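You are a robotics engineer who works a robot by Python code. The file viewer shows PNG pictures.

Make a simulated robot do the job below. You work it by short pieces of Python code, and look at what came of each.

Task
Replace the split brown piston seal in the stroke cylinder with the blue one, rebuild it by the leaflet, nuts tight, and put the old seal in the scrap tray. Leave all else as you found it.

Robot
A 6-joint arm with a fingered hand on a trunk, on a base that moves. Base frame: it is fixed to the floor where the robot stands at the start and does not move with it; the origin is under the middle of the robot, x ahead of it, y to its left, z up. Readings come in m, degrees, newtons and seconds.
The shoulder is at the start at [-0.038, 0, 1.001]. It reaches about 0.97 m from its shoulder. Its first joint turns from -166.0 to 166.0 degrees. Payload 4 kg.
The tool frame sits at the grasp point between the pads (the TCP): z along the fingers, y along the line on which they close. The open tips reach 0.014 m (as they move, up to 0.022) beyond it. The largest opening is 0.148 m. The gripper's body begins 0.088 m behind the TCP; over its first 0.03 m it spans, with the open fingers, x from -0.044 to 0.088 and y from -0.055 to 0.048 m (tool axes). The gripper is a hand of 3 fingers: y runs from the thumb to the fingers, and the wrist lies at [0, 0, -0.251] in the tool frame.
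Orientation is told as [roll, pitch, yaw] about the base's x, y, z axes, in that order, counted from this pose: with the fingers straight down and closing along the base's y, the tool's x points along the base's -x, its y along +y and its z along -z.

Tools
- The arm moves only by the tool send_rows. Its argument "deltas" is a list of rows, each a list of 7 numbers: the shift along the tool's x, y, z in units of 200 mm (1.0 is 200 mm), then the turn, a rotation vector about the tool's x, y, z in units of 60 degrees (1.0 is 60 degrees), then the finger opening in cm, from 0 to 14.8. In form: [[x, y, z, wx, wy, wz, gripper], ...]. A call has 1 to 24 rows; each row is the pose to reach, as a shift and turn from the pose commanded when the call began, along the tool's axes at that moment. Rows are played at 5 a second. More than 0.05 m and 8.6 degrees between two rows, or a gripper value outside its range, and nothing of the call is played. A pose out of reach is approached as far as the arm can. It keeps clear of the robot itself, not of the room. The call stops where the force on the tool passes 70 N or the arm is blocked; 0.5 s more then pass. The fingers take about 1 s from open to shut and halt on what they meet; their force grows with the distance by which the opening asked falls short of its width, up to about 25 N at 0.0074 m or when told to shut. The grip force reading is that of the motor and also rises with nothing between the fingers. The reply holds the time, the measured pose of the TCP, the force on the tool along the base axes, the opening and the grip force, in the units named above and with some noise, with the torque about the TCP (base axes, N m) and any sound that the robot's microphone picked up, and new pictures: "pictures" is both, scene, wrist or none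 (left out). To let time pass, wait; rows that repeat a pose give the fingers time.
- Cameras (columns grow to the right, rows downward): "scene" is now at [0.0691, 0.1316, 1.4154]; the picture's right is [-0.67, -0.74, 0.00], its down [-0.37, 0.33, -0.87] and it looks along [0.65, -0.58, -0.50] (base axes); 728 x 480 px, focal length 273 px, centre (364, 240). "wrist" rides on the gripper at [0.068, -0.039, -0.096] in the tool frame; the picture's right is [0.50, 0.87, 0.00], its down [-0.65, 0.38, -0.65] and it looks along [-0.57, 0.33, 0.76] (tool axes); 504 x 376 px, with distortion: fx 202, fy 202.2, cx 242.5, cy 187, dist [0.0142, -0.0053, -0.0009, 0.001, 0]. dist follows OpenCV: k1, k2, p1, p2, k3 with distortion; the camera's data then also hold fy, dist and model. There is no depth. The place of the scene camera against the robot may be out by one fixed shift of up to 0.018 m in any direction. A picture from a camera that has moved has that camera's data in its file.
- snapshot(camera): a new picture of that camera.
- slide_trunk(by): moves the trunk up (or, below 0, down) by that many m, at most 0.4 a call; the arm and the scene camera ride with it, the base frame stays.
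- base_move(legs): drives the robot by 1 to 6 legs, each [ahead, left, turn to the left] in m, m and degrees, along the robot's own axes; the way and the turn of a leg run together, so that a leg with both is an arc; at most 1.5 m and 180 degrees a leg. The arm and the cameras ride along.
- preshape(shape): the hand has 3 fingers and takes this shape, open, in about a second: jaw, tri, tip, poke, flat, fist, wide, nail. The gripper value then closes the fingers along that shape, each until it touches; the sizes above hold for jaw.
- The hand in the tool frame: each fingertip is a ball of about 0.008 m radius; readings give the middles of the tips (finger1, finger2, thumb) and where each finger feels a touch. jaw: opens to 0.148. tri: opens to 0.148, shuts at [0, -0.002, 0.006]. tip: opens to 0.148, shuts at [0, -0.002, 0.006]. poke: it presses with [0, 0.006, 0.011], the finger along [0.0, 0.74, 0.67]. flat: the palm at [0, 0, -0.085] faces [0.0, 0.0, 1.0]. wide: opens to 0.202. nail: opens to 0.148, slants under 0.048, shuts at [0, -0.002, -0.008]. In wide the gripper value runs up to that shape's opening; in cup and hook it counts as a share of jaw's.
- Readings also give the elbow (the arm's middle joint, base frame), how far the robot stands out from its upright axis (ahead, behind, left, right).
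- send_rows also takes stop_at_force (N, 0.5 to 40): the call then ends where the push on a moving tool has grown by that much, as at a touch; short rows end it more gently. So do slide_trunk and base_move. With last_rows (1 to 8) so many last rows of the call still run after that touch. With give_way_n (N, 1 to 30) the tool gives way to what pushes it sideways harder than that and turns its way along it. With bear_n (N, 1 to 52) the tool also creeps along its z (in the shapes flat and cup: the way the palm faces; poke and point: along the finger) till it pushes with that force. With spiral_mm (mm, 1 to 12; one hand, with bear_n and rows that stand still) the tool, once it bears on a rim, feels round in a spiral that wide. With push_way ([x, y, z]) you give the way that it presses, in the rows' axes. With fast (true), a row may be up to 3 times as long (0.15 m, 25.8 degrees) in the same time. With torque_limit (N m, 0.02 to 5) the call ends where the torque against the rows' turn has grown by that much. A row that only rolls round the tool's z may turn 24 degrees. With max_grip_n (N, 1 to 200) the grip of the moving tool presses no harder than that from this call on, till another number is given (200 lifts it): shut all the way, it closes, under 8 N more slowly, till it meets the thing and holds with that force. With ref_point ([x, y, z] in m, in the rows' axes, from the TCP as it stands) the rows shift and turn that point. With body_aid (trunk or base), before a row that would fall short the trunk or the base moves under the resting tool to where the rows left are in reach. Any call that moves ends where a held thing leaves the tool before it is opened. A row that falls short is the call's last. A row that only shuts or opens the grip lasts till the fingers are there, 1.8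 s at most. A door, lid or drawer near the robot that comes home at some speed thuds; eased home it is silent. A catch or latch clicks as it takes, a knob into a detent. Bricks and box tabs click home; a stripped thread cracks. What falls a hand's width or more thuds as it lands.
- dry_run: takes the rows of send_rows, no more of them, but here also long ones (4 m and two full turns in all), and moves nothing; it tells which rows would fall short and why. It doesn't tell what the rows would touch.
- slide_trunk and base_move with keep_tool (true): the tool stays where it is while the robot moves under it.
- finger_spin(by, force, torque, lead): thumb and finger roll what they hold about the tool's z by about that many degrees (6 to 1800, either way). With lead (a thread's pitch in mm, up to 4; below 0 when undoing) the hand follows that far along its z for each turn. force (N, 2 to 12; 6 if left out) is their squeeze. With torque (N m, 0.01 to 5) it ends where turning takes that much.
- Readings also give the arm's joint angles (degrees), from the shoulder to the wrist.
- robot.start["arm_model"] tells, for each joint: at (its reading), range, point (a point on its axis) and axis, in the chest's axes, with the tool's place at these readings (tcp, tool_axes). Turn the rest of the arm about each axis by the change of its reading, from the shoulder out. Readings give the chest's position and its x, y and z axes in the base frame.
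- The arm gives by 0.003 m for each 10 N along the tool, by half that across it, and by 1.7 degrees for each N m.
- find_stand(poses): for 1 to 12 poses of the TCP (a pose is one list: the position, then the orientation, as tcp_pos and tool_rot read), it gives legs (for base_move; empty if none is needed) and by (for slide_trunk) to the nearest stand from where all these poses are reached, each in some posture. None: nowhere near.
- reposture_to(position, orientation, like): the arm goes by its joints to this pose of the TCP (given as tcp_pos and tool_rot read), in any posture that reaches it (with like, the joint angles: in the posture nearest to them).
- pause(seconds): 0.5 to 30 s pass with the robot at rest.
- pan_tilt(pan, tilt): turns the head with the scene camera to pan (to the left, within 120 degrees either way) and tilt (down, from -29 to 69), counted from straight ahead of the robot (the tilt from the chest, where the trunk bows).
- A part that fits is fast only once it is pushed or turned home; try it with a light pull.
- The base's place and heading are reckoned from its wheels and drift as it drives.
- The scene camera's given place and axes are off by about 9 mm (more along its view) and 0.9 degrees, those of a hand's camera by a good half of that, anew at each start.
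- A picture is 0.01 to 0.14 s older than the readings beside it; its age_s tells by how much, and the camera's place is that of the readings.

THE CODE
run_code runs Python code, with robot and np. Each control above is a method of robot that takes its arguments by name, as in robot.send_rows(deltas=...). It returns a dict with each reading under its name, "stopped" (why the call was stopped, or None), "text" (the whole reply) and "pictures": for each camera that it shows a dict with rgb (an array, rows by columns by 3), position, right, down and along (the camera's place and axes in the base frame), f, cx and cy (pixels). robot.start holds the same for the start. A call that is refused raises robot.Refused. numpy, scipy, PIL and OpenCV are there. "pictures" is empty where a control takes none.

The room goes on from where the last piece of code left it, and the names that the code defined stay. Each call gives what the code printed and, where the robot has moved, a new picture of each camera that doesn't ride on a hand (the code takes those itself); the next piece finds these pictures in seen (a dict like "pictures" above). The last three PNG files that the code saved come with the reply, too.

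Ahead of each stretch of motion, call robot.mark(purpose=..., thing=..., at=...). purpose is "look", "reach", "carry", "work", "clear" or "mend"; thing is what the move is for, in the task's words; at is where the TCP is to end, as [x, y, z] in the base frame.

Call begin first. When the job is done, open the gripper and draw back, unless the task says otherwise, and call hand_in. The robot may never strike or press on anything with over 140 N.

Request:
begin()

```text
The code runs in /workdir/runs/start0.
time_s: 0.0
tcp_pos: [0.3364, -0.2829, 1.129]
tool_rot: [0.0, 0.0, -0.1]
wrist_force: [0.5, -0.6, 0.2]
wrist_torque: [0.01, 0.04, -0.03]
width: 0.148
finger_force: 0.1
shape: jaw
fingertips: [[0.0707, 0.0407, 0.006], [-0.0713, 0.0407, 0.0062], [-0.0002, -0.0811, 0.0064]]
joint angles: [44.1, 4.5, 0.0, 79.4, 7.9, 88.0, -133.8]
elbow: [0.0836, -0.0488, 1.3547]
trunk travel left (down, up): [-0.15, 0.167]
robot x, y, heading: [0.0027, -0.0022, -0.1]
stands out: [0.419, 0.316, 0.368, 0.374]
chest position: [-0.0668, -0.0004, 1.0062]
chest axes: [[0.9806, 0.0, -0.196], [0.0, 1.0, 0.0], [0.196, 0.0, 0.9806]]
head pan, tilt: [-42.0, 29.8]
at 0 s; pictures: scene
```

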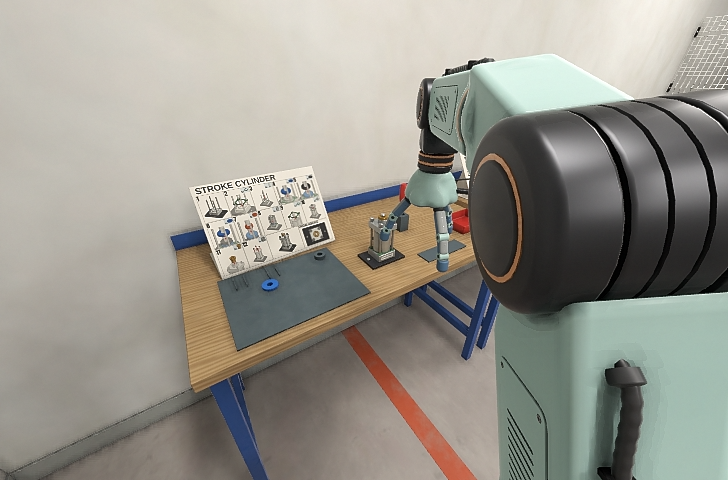

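```python
import numpy as np, cv2
from PIL import Image
s=robot.start
for k,v in s.items():
    if k not in('pictures','text'): print(k,v)
for c in ['scene','wrist']:
    r=robot.snapshot(camera=c)
    p=r['pictures'][c]
    print({k:v for k,v in p.items() if k!='rgb'})
    im=Image.fromarray(p['rgb'])
    if c=='scene':
        im.crop((170,140,490,360)).resize((1280,880),Image.LANCZOS).save('s.png')
    else: im.resize((1008,752),Image.LANCZOS).save('w.png')
```

```text
stopped None
time_s 0.0
tcp_pos [0.3364, -0.2829, 1.129]
tool_rot [0.0, 0.0, -0.1]
wrist_force [0.5, -0.6, 0.2]
wrist_torque [0.01, 0.04, -0.03]
width 0.148
finger_force 0.1
shape jaw
fingertips [[0.0707, 0.0407, 0.006], [-0.0713, 0.0407, 0.0062], [-0.0002, -0.0811, 0.0064]]
joint angles [44.1, 4.5, 0.0, 79.4, 7.9, 88.0, -133.8]
elbow [0.0836, -0.0488, 1.3547]
trunk travel left (down, up) [-0.15, 0.167]
robot x, y, heading [0.0027, -0.0022, -0.1]
stands out [0.419, 0.316, 0.368, 0.374]
chest position [-0.0668, -0.0004, 1.0062]
chest axes [[0.9806, 0.0, -0.196], [0.0, 1.0, 0.0], [0.196, 0.0, 0.9806]]
head pan, tilt [-42.0, 29.8]
arm_model {'at': [44.12, 4.48, 0.0, 79.36, 7.88, 87.99, -133.85], 'range': [[-164.0, 164.0], [-84.0, 118.0], [0.0, 0.0], [2.0, 147.0], [-164.0, 164.0], [-115.0, 115.0], [-172.0, 172.0]], 'point': [[0.03, 0.0, -0.1675], [0.03, 0.0, 0.0], [0.0363, -0.0061, 0.112], [0.0782, -0.0467, 0.3703], [0.1542, -0.1204, 0.42], [0.3219, -0.2831, 0.4452], [0.3357, -0.2831, 0.3766]], 'axis': [[0.0, 0.0, -1.0], [0.6962, 0.7178, 0.0], [0.0, 0.0, 0.0], [0.6962, 0.7178, 0.0], [0.7137, -0.6922, 0.1074], [0.6791, 0.7213, 0.1362], [0.1968, -0.0001, -0.9804]], 'slides': [False, False, False, False, False, False, False], 'tcp': [0.3712, -0.2831, 0.1994], 'tool_axes': [[-0.9804, -0.0002, -0.1968], [-0.0002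, 1.0, -0.0001], [0.1968, -0.0001, -0.9804]]}
{'position': array([0.0691, 0.1316, 1.4154]), 'right': array([-0.6685, -0.7437,  0.    ]), 'down': array([-0.3695,  0.3322, -0.8678]), 'along': array([ 0.6454, -0.5801, -0.4969]), 'f': 272.7, 'cx': 364.0, 'cy': 240.0, 'age_s': 0.034}
{'position': array([ 0.2685, -0.3221,  1.2269]), 'right': array([-0.5008,  0.8656, -0.0013]), 'down': array([0.6536, 0.3791, 0.6551]), 'along': array([ 0.5675,  0.3272, -0.7555]), 'f': 202.0, 'cx': 242.5, 'cy': 187.0, 'fy': 202.2, 'dist': array([ 0.0142, -0.0053, -0.0009,  0.001 ,  0.    ]), 'model': 'radial', 'age_s': 0.022}
at 0 s; pictures: s.png, w.png
```

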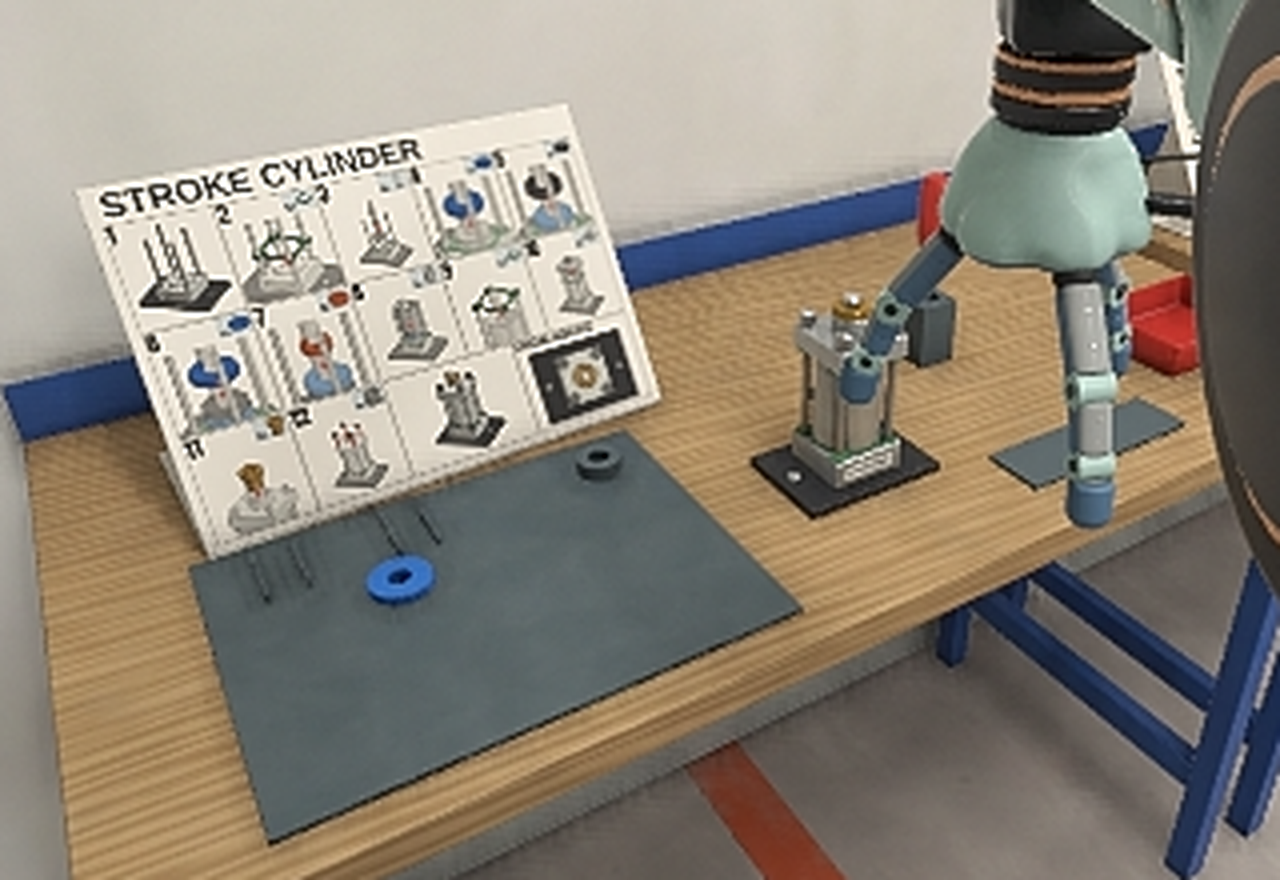

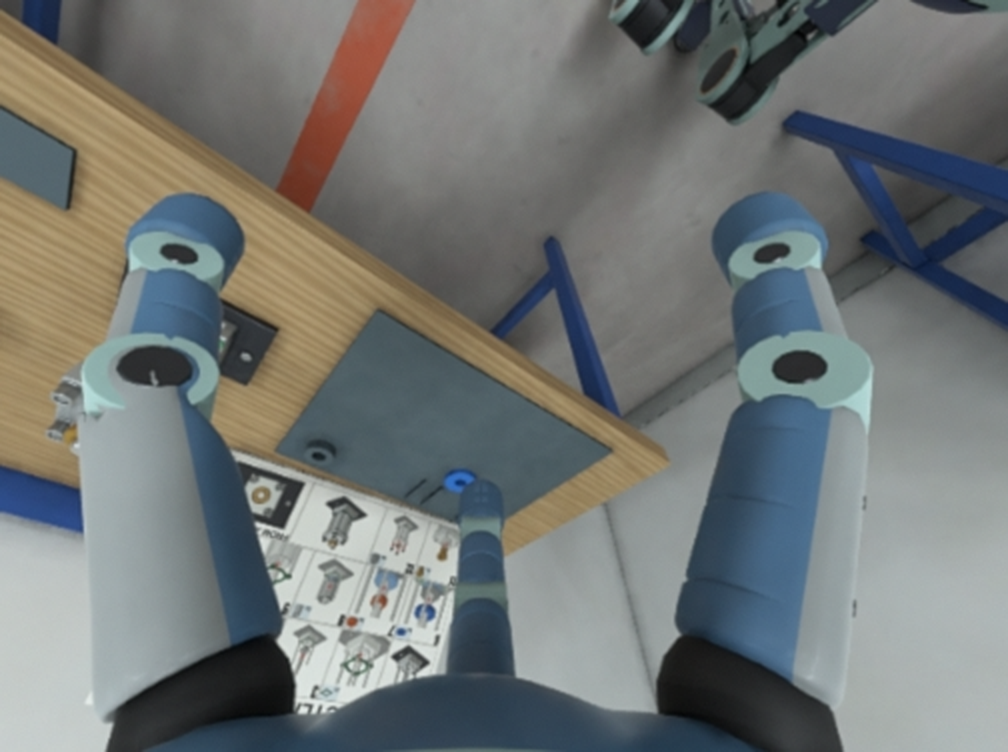

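```python
from scipy.spatial.transform import Rotation as Rot
np.set_printoptions(precision=4,suppress=True,linewidth=160)
def ray(p,u,v):
    if 'dist' in p:
        K=np.array([[p['f'],0,p['cx']],[0,p['fy'],p['cy']],[0,0,1]])
        x,y=cv2.undistortPoints(np.array([[[u,v]]],float),K,np.array(p['dist']))[0,0]
    else: x=(u-p['cx'])/p['f']; y=(v-p['cy'])/p['f']
    d=np.array(p['along'])+x*np.array(p['right'])+y*np.array(p['down'])
    return np.array(p['position']),d/np.linalg.norm(d)
def onz(p,u,v,z):
    o,d=ray(p,u,v); return o+d*(z-o[2])/d[2]
def proj(p,X):
    X=np.atleast_2d(np.array(X,float))-p['position']
    c=np.stack([X@p['right'],X@p['down'],X@p['along']],1)
    if 'dist' in p:
        K=np.array([[p['f'],0,p['cx']],[0,p['fy'],p['cy']],[0,0,1]])
        return cv2.projectPoints(c,np.zeros(3),np.zeros(3),K,np.array(p['dist']))[0][:,0]
    return np.stack([p['cx']+p['f']*c[:,0]/c[:,2],p['cy']+p['f']*c[:,1]/c[:,2]],1)
def tri(obs):
    A=np.zeros((3,3));b=np.zeros(3);rs=[]
    for p,u,v in obs:
        o,d=ray(p,u,v);M=np.eye(3)-np.outer(d,d);A+=M;b+=M@o;rs.append((o,M))
    X=np.linalg.solve(A,b)
    return X,[round(float(np.linalg.norm(M@(X-o))),4) for o,M in rs]
def snap(c): return robot.snapshot(camera=c)['pictures'][c]
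def avgsnap(c,n=6):
    ps=[snap(c) for i in range(n)]
    p=dict(ps[-1]); p['rgb']=np.mean([q['rgb'].astype(float) for q in ps],0).round().astype(np.uint8)
    for k in ['position','right','down','along']: p[k]=np.mean([q[k] for q in ps],0)
    return p
from PIL import ImageDraw
def show(p,name,box=None,k=2,pts=None,grid=False):
    im=Image.fromarray(p['rgb'])
    if box is None: box=(0,0)+im.size
    box=tuple(int(b) for b in box)
    im=im.crop(box); im=im.resize((im.size[0]*k,im.size[1]*k),Image.BICUBIC)
    d=ImageDraw.Draw(im)
    if grid:
        st=grid
        for u in range((box[0]//st+1)*st,box[2],st):
            x=(u-box[0]+.5)*k; d.line([x,0,x,8],fill=(255,255,0)); d.text((x+2,8),str(u),fill=(255,255,0))
        for v in range((box[1]//st+1)*st,box[3],st):
            y=(v-box[1]+.5)*k; d.line([0,y,8,y],fill=(255,255,0)); d.text((10,y-4),str(v),fill=(255,255,0))
    if pts is not None:
        for u,v in proj(p,pts):
            x=(u-box[0]+.5)*k;y=(v-box[1]+.5)*k
            d.ellipse([x-1.5,y-1.5,x+1.5,y+1.5],fill=(255,0,255))
    im.save(name)
S0=avgsnap('scene');W0=avgsnap('wrist')
sc=lambda x,y:(170+x/4-.5,140+y/4-.5)
wc=lambda x,y:(x/2-.5,y/2-.5)
for n,a,b in [('blue',(400,577),(459,481)),('ring',(599,459),(319,453)),('matFL',(271,843),(612,452)),('matFR',(802,609),(379,310)),('matBR',(624,432),(277,451)),('plate',(814,517),(278,328)),('plate2',(752,463),(247,384)),('smat',(1036,490),(76,150)),('smat',(991,458),(69,209))]:
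    print(n,*tri([(S0,*sc(*a)),(W0,*wc(*b))]))
show(S0,'s.png',(185,160,345,285),8)
show(W0,'w.png',(100,210,250,370),6)
```

```text
blue [ 0.7513 -0.0945  0.8733] [0.009, 0.009]
ring [ 0.7825 -0.2983  0.8787] [0.0088, 0.0088]
matFL [0.5845 0.0667 0.8646] [0.0064, 0.0064]
matFR [ 0.5225 -0.3056  0.8708] [0.0063, 0.0063]
matBR [ 0.8207 -0.3507  0.869 ] [0.0082, 0.0082]
plate [ 0.5996 -0.3916  0.8708] [0.0074, 0.0074]
plate2 [ 0.7007 -0.4076  0.8701] [0.0058, 0.0058]
smat [ 0.4967 -0.5579  0.8784] [0.0048, 0.0048]
smat [ 0.5529 -0.5665  0.8795] [0.0053, 0.0053]
at 0 s; pictures: s.png, w.png
```

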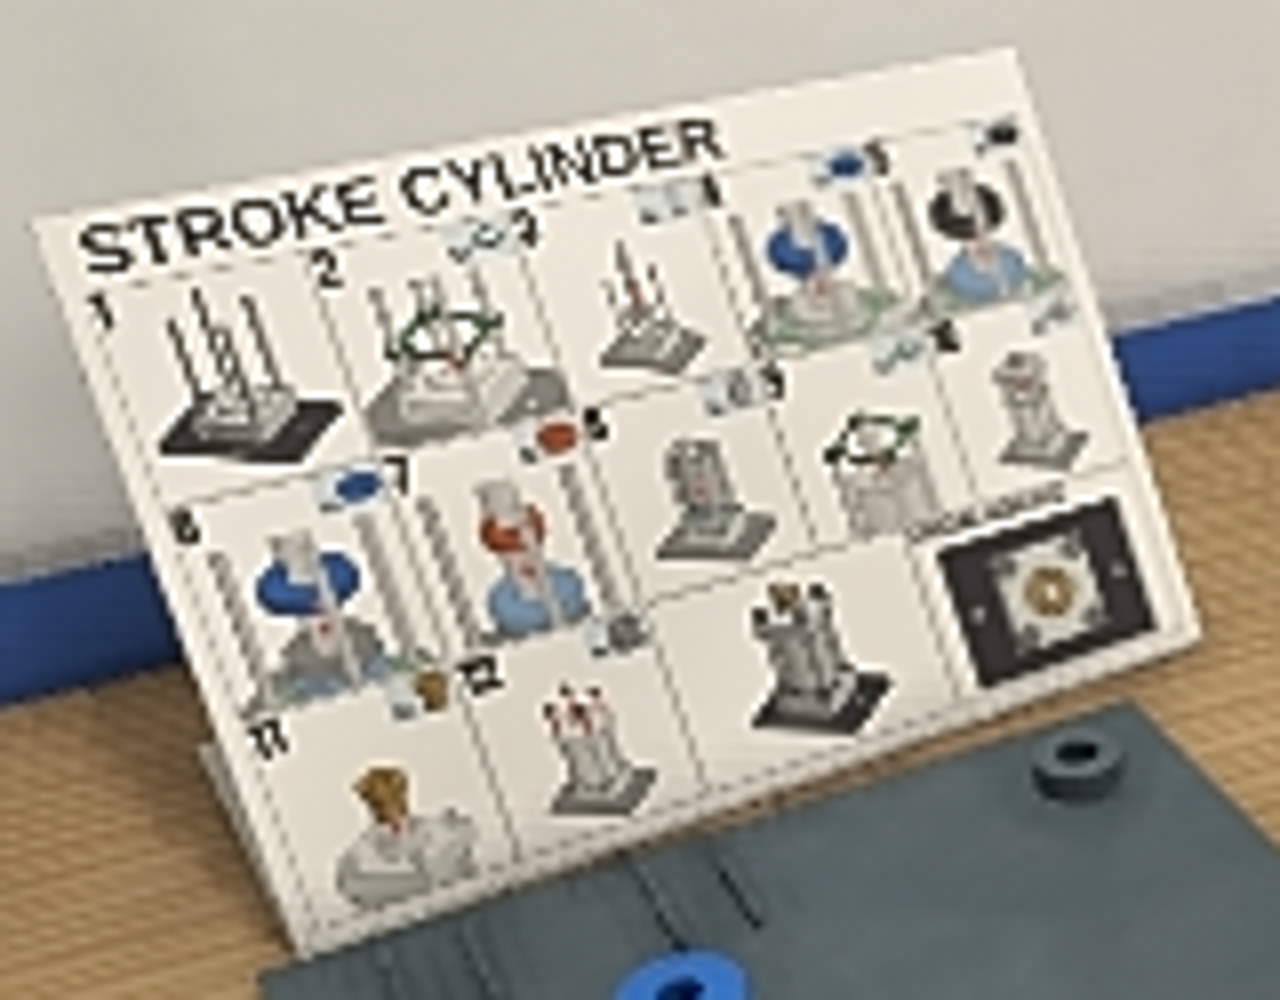

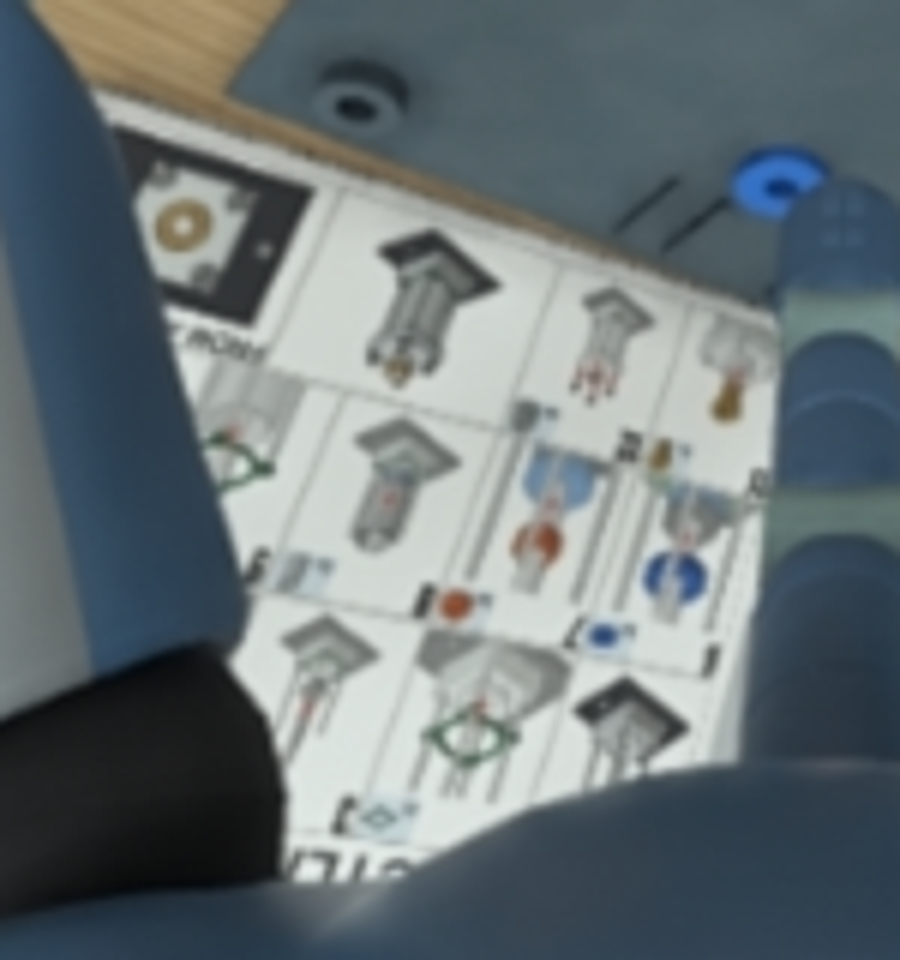

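```python
for n,(u,v) in dict(FL=(194,391),Fm=(350,319),FR=(470,260),BL=(176,251),cyl=(381,255),block=(402,229),tray=(462,230),legfoot=(467,358),smat=(442,250)).items():
    print(n,onz(S0,u,v,0.865 if n!='legfoot' else 0))
for n,(u,v) in dict(FL=(668,460),Fm=(300,245),FR=(0,60)).items():
    print(n,onz(W0,u/2,v/2,0.865))
print('wheel',onz(W0,360,45,0.06),onz(W0,325,15,0.06))
show(S0,'s.png',(350,160,490,290),8,grid=10)
```

```text
FL [0.552  0.1696 0.865 ]
Fm [ 0.4903 -0.1962  0.865 ]
FR [ 0.4211 -0.6979  0.865 ]
BL [1.1984 0.0757 0.865 ]
cyl [ 0.6587 -0.483   0.865 ]
block [ 0.7449 -0.6991  0.865 ]
tray [ 0.5646 -0.8856  0.865 ]
legfoot [ 0.4472 -1.0321  0.    ]
smat [ 0.5278 -0.681   0.865 ]
FL [0.5501 0.1459 0.865 ]
Fm [ 0.4897 -0.3929  0.865 ]
FR [ 0.4591 -0.6095  0.865 ]
wheel [0.1007 0.219  0.06  ] [ 0.1042 -0.0029  0.06  ]
at 0 s; pictures: s.png
```

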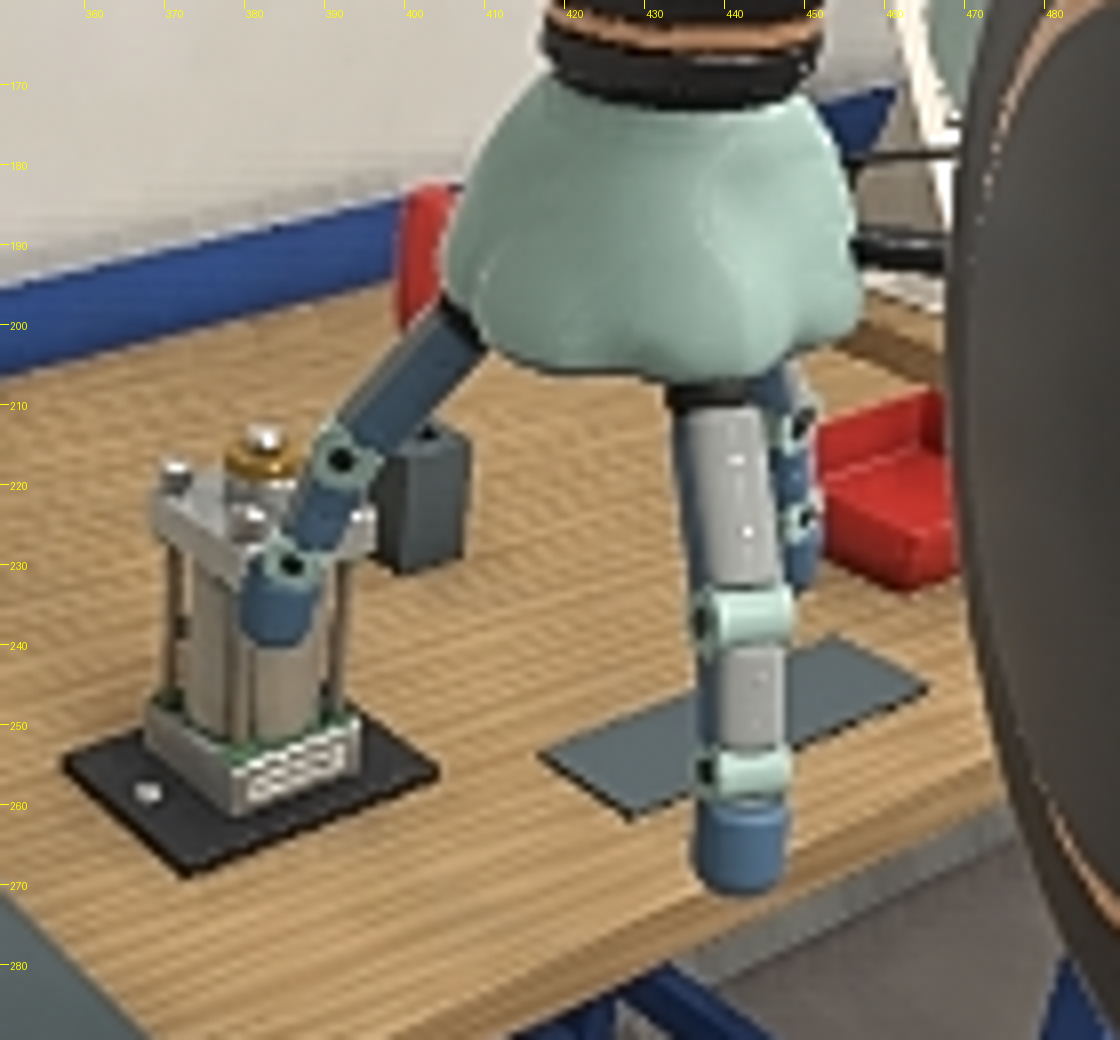

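```python
poses=[[0.655,-0.48,0.89,0,0,-8],[0.655,-0.48,1.13,0,0,-8],[0.745,-0.70,1.08,0,0,-8],[0.528,-0.68,0.87,0,0,-8],[0.565,-0.885,0.92,0,0,-8],[0.751,-0.095,0.87,0,0,-8],[0.78,-0.3,0.88,0,0,-8]]
r=robot.find_stand(poses=poses);print(r)
r=robot.find_stand(poses=poses+[[0.83,-0.09,0.87,0,0,-8]]);print(r)
r=robot.find_stand(poses=poses[:2]);print(r)
show(W0,'w.png',(280,0,504,120),5,grid=20)
```

```text
{'stopped': None, 'text': 'legs: [[0.375, -0.375, 0.0]]\nby: 0.1', 'legs': [[0.375, -0.375, 0.0]], 'by': 0.1, 'pictures': {}}
{'stopped': None, 'text': 'legs: [[0.375, -0.375, 0.0]]\nby: 0.1', 'legs': [[0.375, -0.375, 0.0]], 'by': 0.1, 'pictures': {}}
{'stopped': None, 'text': 'legs: [[0.3, -0.15, 0.0]]\nby: 0.1', 'legs': [[0.3, -0.15, 0.0]], 'by': 0.1, 'pictures': {}}
at 0 s; pictures: scene, w.png
```

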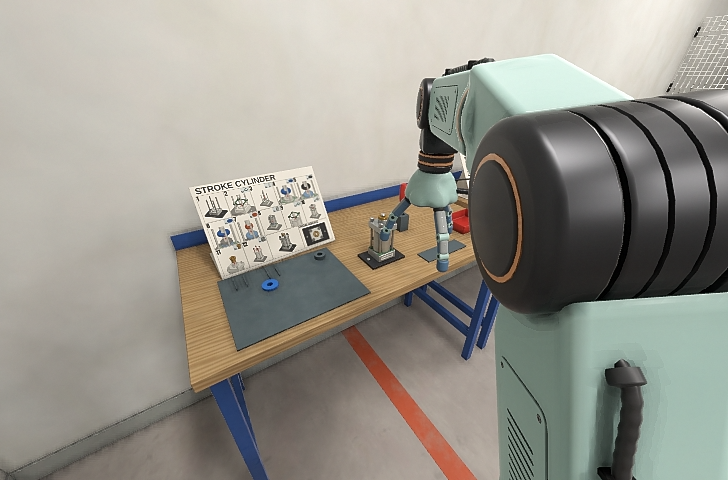

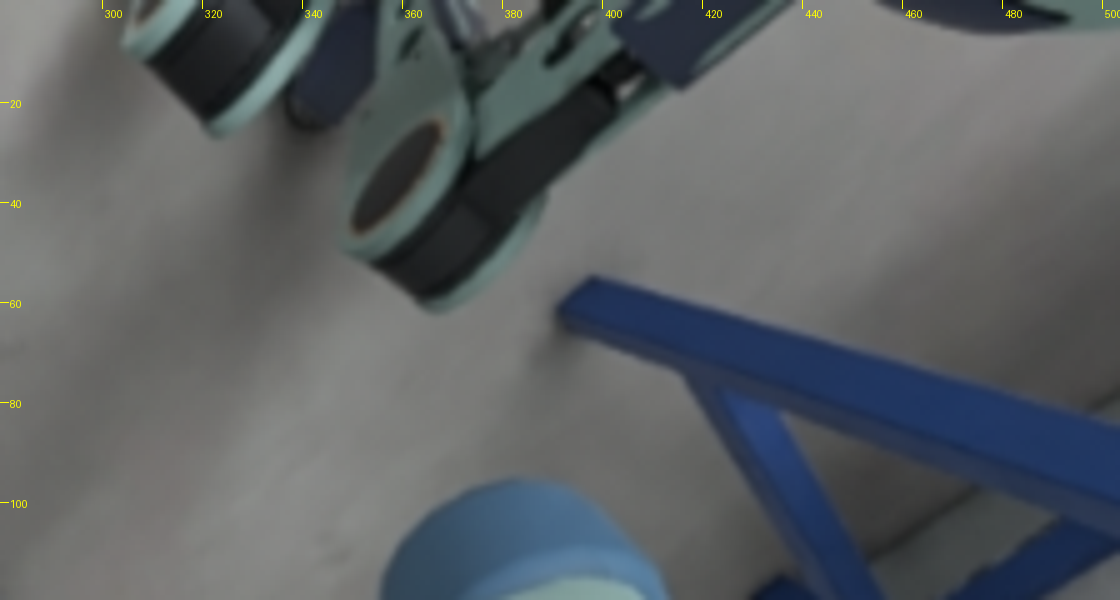

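```python
robot.mark(purpose='look',thing='bench edge and room in front of the base',at=[0.3364,-0.2829,1.129])
r=robot.pan_tilt(pan=-8,tilt=55)
print(r['text'])
S1=avgsnap('scene')
print({k:v for k,v in S1.items() if k!='rgb'})
```

```text
time_s: 1.4
tcp_pos: [0.3364, -0.2829, 1.1291]
tool_rot: [0.0, 0.0, -0.1]
wrist_force: [-0.9, 0.1, -0.6]
wrist_torque: [-0.02, 0.01, -0.04]
width: 0.148
finger_force: 0.1
shape: jaw
fingertips: [[0.0707, 0.0407, 0.006], [-0.0713, 0.0407, 0.0062], [-0.0002, -0.0811, 0.0064]]
joint angles: [44.1, 4.5, 0.0, 79.4, 7.9, 88.0, -133.8]
elbow: [0.0836, -0.0488, 1.3547]
trunk travel left (down, up): [-0.15, 0.167]
robot x, y, heading: [0.0027, -0.0022, -0.1]
stands out: [0.419, 0.316, 0.344, 0.374]
chest position: [-0.0668, -0.0004, 1.0062]
chest axes: [[0.9806, 0.0, -0.196], [0.0, 1.0, 0.0], [0.196, 0.0, 0.9806]]
head pan, tilt: [-8.1, 55.0]
{'position': array([0.0707, 0.1974, 1.3691]), 'right': array([-0.1402, -0.9901,  0.    ]), 'down': array([-0.8115,  0.1149, -0.573 ]), 'along': array([ 0.5673, -0.0804, -0.8196]), 'f': 272.7, 'cx': 364.0, 'cy': 240.0, 'age_s': 0.031}
at 1 s; pictures: scene
```

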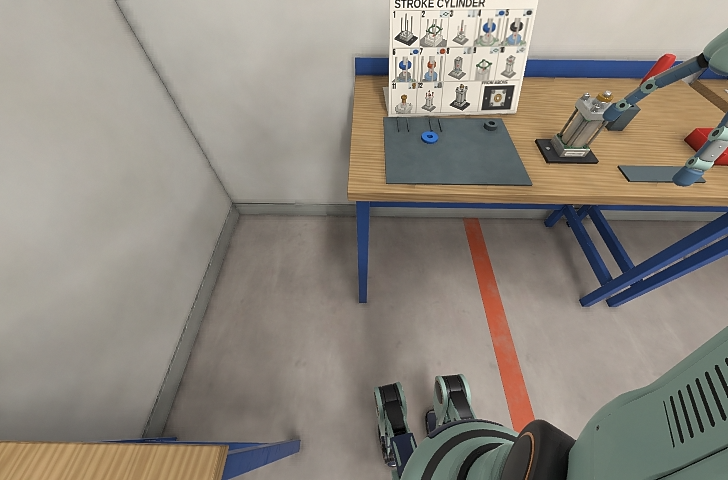

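```python
show(S1,'s.png',(520,30,728,200),6,grid=20)
show(S1,'w.png',(375,0,545,140),7,grid=20)
for n,(u,v) in dict(FL=(348,194),Fm=(550,198),FR=(727,201)).items(): print(n,onz(S1,u,v,0.865))
print('knee',tri([(S1,392,385),(W0,372,55)]),tri([(S1,452,377),(W0,315,20)]))
print('blue',tri([(S1,430,136),(W0,*wc(459,481))]),tri([(S1,430,136),(S0,*sc(400,577))]))
AM=robot.start['arm_model']
def fk_chest(q):
    T=np.eye(4)
    for i in range(7):
        ax=np.array(AM['axis'][i],float)
        if np.linalg.norm(ax)<.5: continue
        R=Rot.from_rotvec(ax/np.linalg.norm(ax)*np.radians(q[i]-AM['at'][i])).as_matrix();p=np.array(AM['point'][i])
        M=np.eye(4);M[:3,:3]=R;M[:3,3]=p-R@p;T=T@M
    E=np.eye(4);E[:3,:3]=np.array(AM['tool_axes']).T;E[:3,3]=AM['tcp']
    return T@E
R0=np.diag([-1.,1,-1])
def Rof(rpy): return Rot.from_euler('xyz',rpy,degrees=True).as_matrix()@R0
def rpyof(R): return Rot.from_matrix(R@R0.T).as_euler('xyz',degrees=True)
from scipy.optimize import least_squares
def ik(pos,R,cp,ca,q0=None):
    q0=np.array(AM['at'] if q0 is None else q0,float);C=np.array(ca).T
    idx=[0,1,3,4,5,6];lo=np.array(AM['range'])[idx,0];hi=np.array(AM['range'])[idx,1]
    def f(x):
        q=q0.copy();q[idx]=x;T=fk_chest(q)
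        return np.r_[(C@T[:3,3]+cp-pos)*10,Rot.from_matrix(C@T[:3,:3]@R.T).as_rotvec()]
    o=least_squares(f,np.clip(q0[idx],lo+.1,hi-.1),bounds=(lo,hi));q=q0.copy();q[idx]=o.x
    return q.round(0),round(float(np.linalg.norm(o.fun[:3])/10),4),round(float(np.degrees(np.linalg.norm(o.fun[3:]))),1)
cp0=np.array(s['chest position']);ca0=np.array(s['chest axes'])
for dz in (0,0.1):
  for dep in (0.32,):
    for n,(d,l,z) in dict(cyl=(.723,-.38,.89),cylup=(.723,-.38,1.13),drv=(.84,-.58,1.08),smat=(.62,-.595,.87),tray=(.69,-.79,.92),blue=(.757,.018,.87),rail=(.82,.03,.87),mat=(.62,-.15,.87)).items():
        print(dz,dep,n,ik(np.array([d-dep,l+.38,z-dz]),Rof([0,0,0]),cp0,ca0))
```

```text
FL [0.5675 0.1683 0.865 ]
Fm [ 0.482  -0.3357  0.865 ]
FR [ 0.4102 -0.7694  0.865 ]
knee (array([0.1627, 0.0959, 0.4515]), [0.0076, 0.0076]) (array([ 0.1734, -0.1088,  0.3775]), [0.0004, 0.0004])
blue (array([ 0.7456, -0.0965,  0.8772]), [0.0087, 0.0087]) (array([ 0.7303, -0.0866,  0.8999]), [0.001, 0.001])
0 0.32 cyl (array([ -0.,   8.,   0., 113.,  -0.,  48., -90.]), 0.0, 0.0)
0 0.32 cylup (array([ -0.,  -3.,   0.,  85.,  -0.,  86., -90.]), 0.0, 0.0)
0 0.32 drv (array([  22.,   25.,    0.,   53.,    4.,   92., -112.]), 0.0, 0.0)
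0 0.32 smat (array([  35.,    6.,    0.,  122.,    9.,   43., -131.]), 0.0, 0.0)
0 0.32 tray (array([  48.,   28.,    0.,   80.,    9.,   65., -142.]), 0.0, 0.0)
0 0.32 blue (array([-42.,  37.,   0.,  71.,  -8.,  64., -45.]), 0.0, 0.0)
0 0.32 rail (array([-39.,  48.,   0.,  49.,  -7.,  75., -49.]), 0.0, 0.0)
0 0.32 mat (array([-37.,   8.,   0., 120., -10.,  44., -47.]), 0.0, 0.0)
0.1 0.32 cyl (array([ -0.,  18.,   0., 117.,  -0.,  34., -90.]), 0.0, 0.0)
0.1 0.32 cylup (array([ -0.,  -1.,   0., 100.,  -0.,  70., -90.]), 0.0, 0.0)
0.1 0.32 drv (array([  22.,   25.,    0.,   69.,    4.,   75., -112.]), 0.0, 0.0)
0.1 0.32 smat (array([  33.,   19.,    0.,  125.,   14.,   27., -135.]), 0.0, 0.0)
0.1 0.32 tray (array([  47.,   35.,    0.,   85.,   10.,   53., -142.]), 0.0, 0.0)
0.1 0.32 blue (array([-41.,  44.,   0.,  74.,  -9.,  53., -44.]), 0.0, 0.0)
0.1 0.32 rail (array([-38.,  54.,   0.,  54.,  -8.,  64., -49.]), 0.0, 0.0)
0.1 0.32 mat (array([-35.,  20.,   0., 123., -14.,  28., -43.]), 0.0, 0.0)
at 1 s; pictures: s.png, w.png
```

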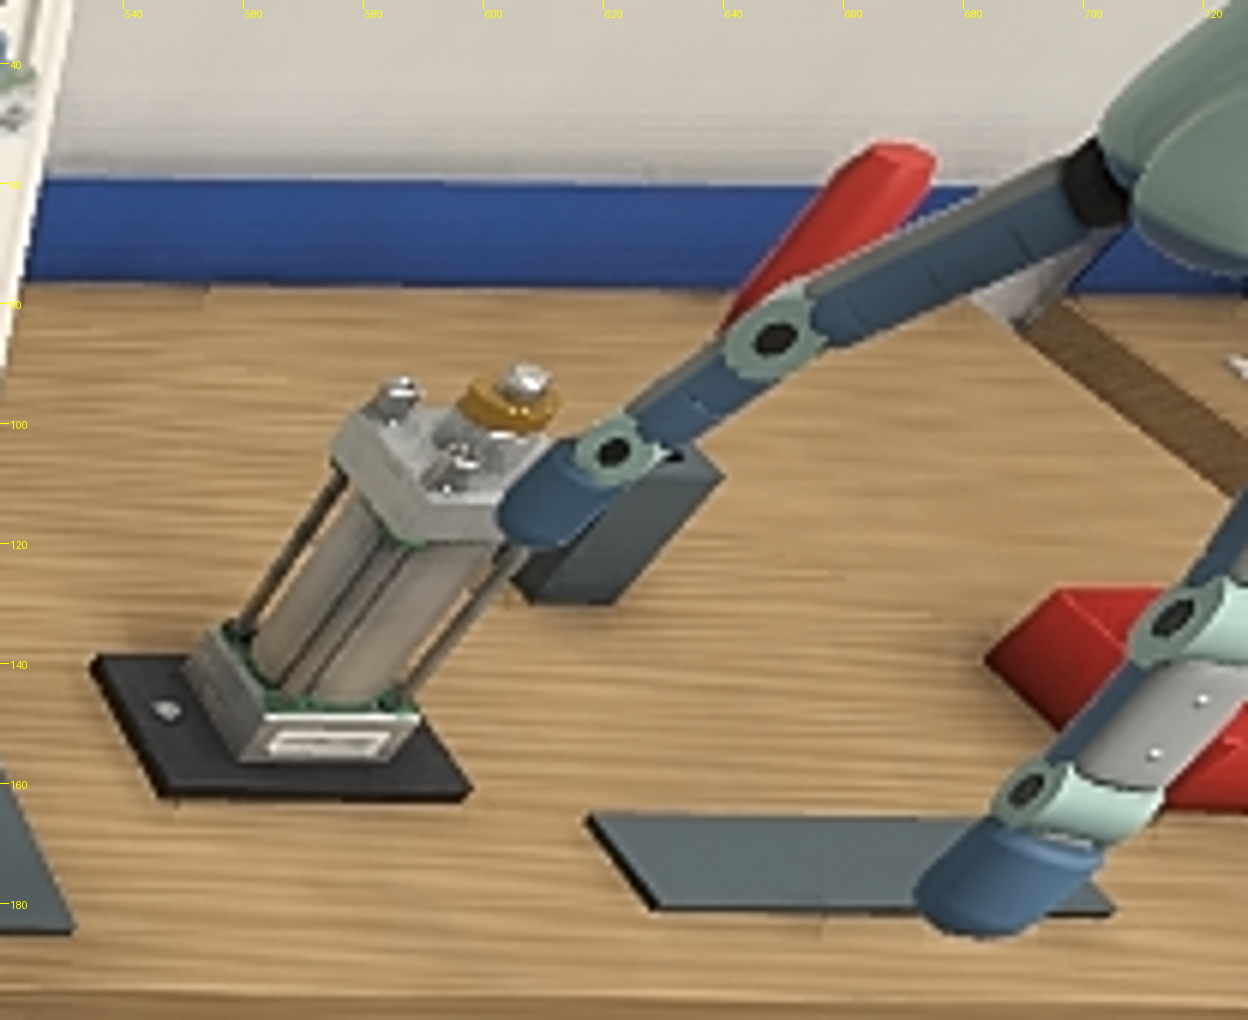

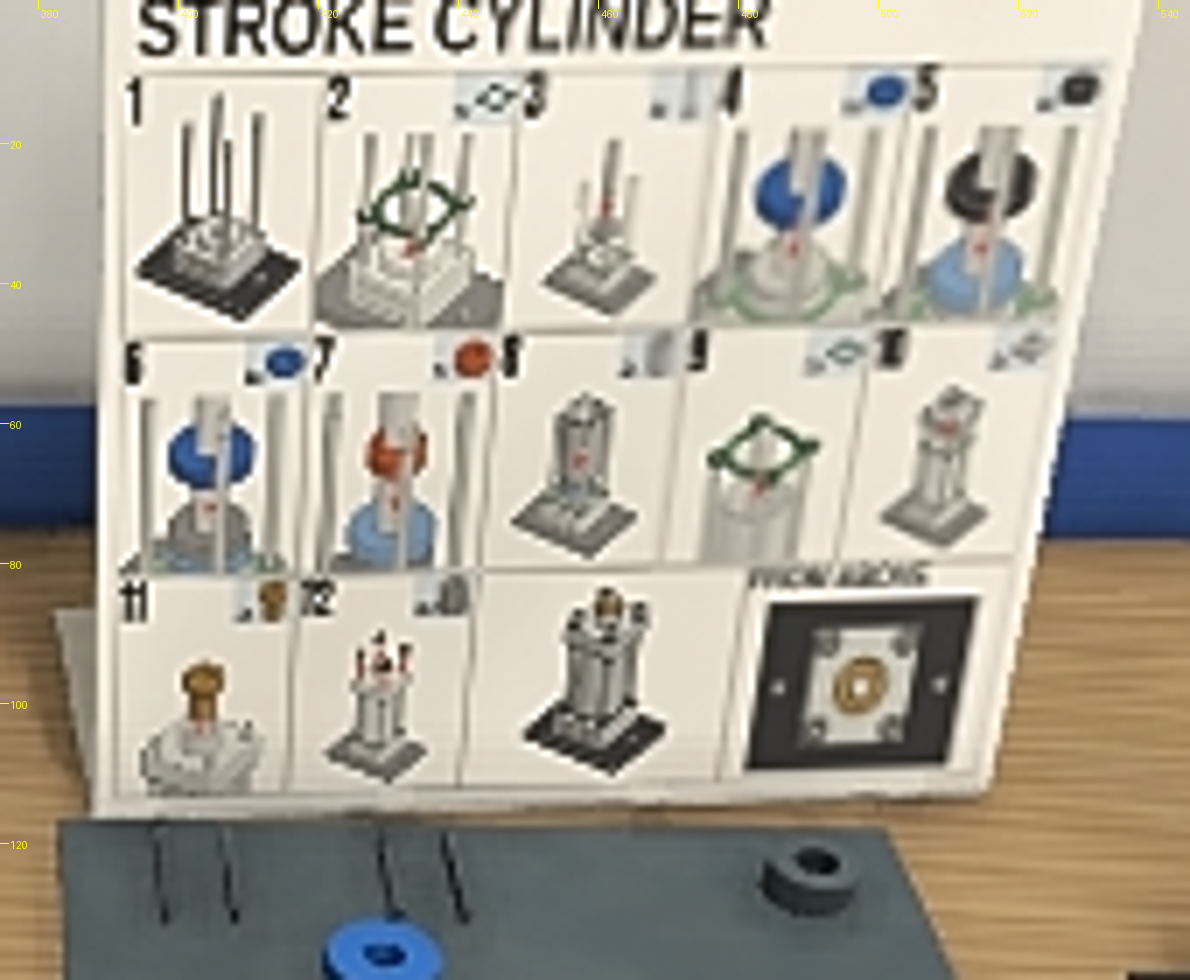

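```python
robot.mark(purpose='reach',thing='stand in front of the stroke cylinder',at=[0.53,-0.75,1.129])
r=robot.base_move(legs=[[0.265,-0.402,-8.6]])
print(r['text'])
S2=avgsnap('scene');W2=avgsnap('wrist')
print({k:v for k,v in S2.items() if k!='rgb'})
show(W2,'w.png',k=2,grid=50)
```

```text
time_s: 5.7
tcp_pos: [0.5163, -0.7513, 1.1301]
tool_rot: [0.0, -0.1, -8.3]
wrist_force: [0.0, 0.1, 0.3]
wrist_torque: [-0.02, -0.01, 0.02]
width: 0.148
finger_force: 0.2
shape: jaw
fingertips: [[0.0707, 0.0407, 0.006], [-0.0713, 0.0407, 0.0062], [-0.0002, -0.0811, 0.0064]]
joint angles: [44.1, 4.5, 0.0, 79.3, 7.9, 88.0, -133.8]
elbow: [0.2999, -0.4819, 1.3539]
trunk travel left (down, up): [-0.15, 0.167]
robot x, y, heading: [0.2246, -0.4206, -8.2]
stands out: [0.418, 0.316, 0.344, 0.374]
chest position: [0.1591, -0.4107, 1.0067]
chest axes: [[0.9703, -0.1423, -0.1958], [0.1451, 0.9894, -0.0001], [0.1937, -0.0283, 0.9806]]
head pan, tilt: [-8.1, 55.0]
{'position': array([ 0.3245, -0.2362,  1.3691]), 'right': array([-0.2823, -0.9593,  0.0001]), 'down': array([-0.7861,  0.2312, -0.5732]), 'along': array([ 0.5498, -0.1619, -0.8194]), 'f': 272.7, 'cx': 364.0, 'cy': 240.0, 'age_s': 0.04}
at 6 s; pictures: scene, w.png
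```

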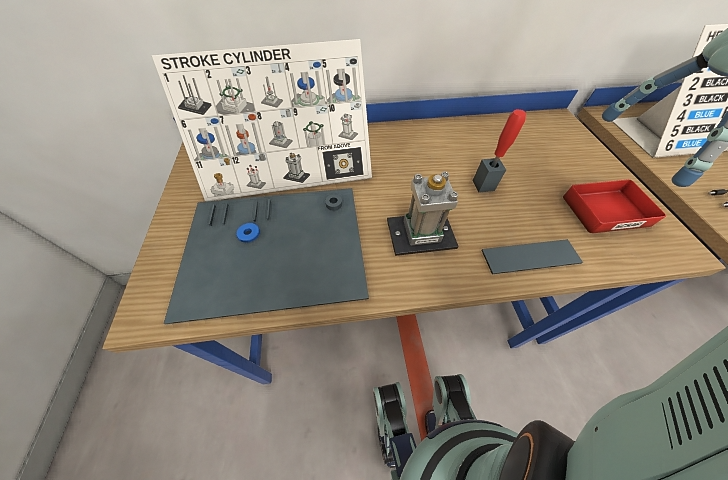

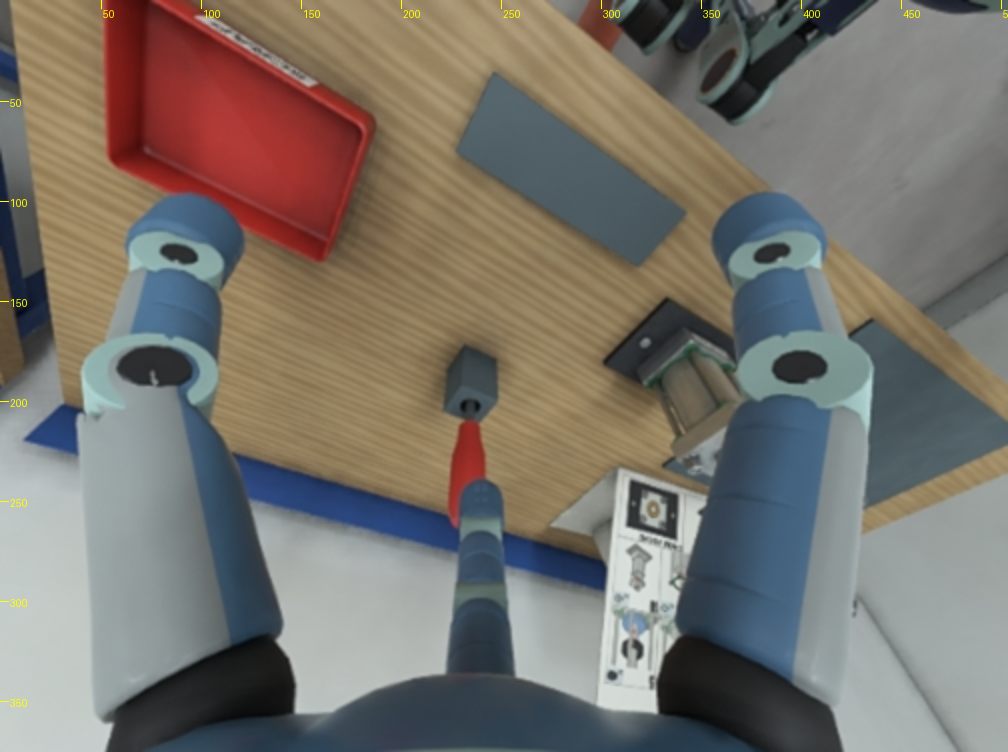

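```python
S2=avgsnap('scene',12)
show(S2,'a.png',(150,35,380,205),6)
show(S2,'b.png',(375,100,540,265),7,grid=10)
show(W2,'w.png',(200,130,400,280),6,grid=20)
```

```text
at 6 s; pictures: a.png, b.png, w.png
```

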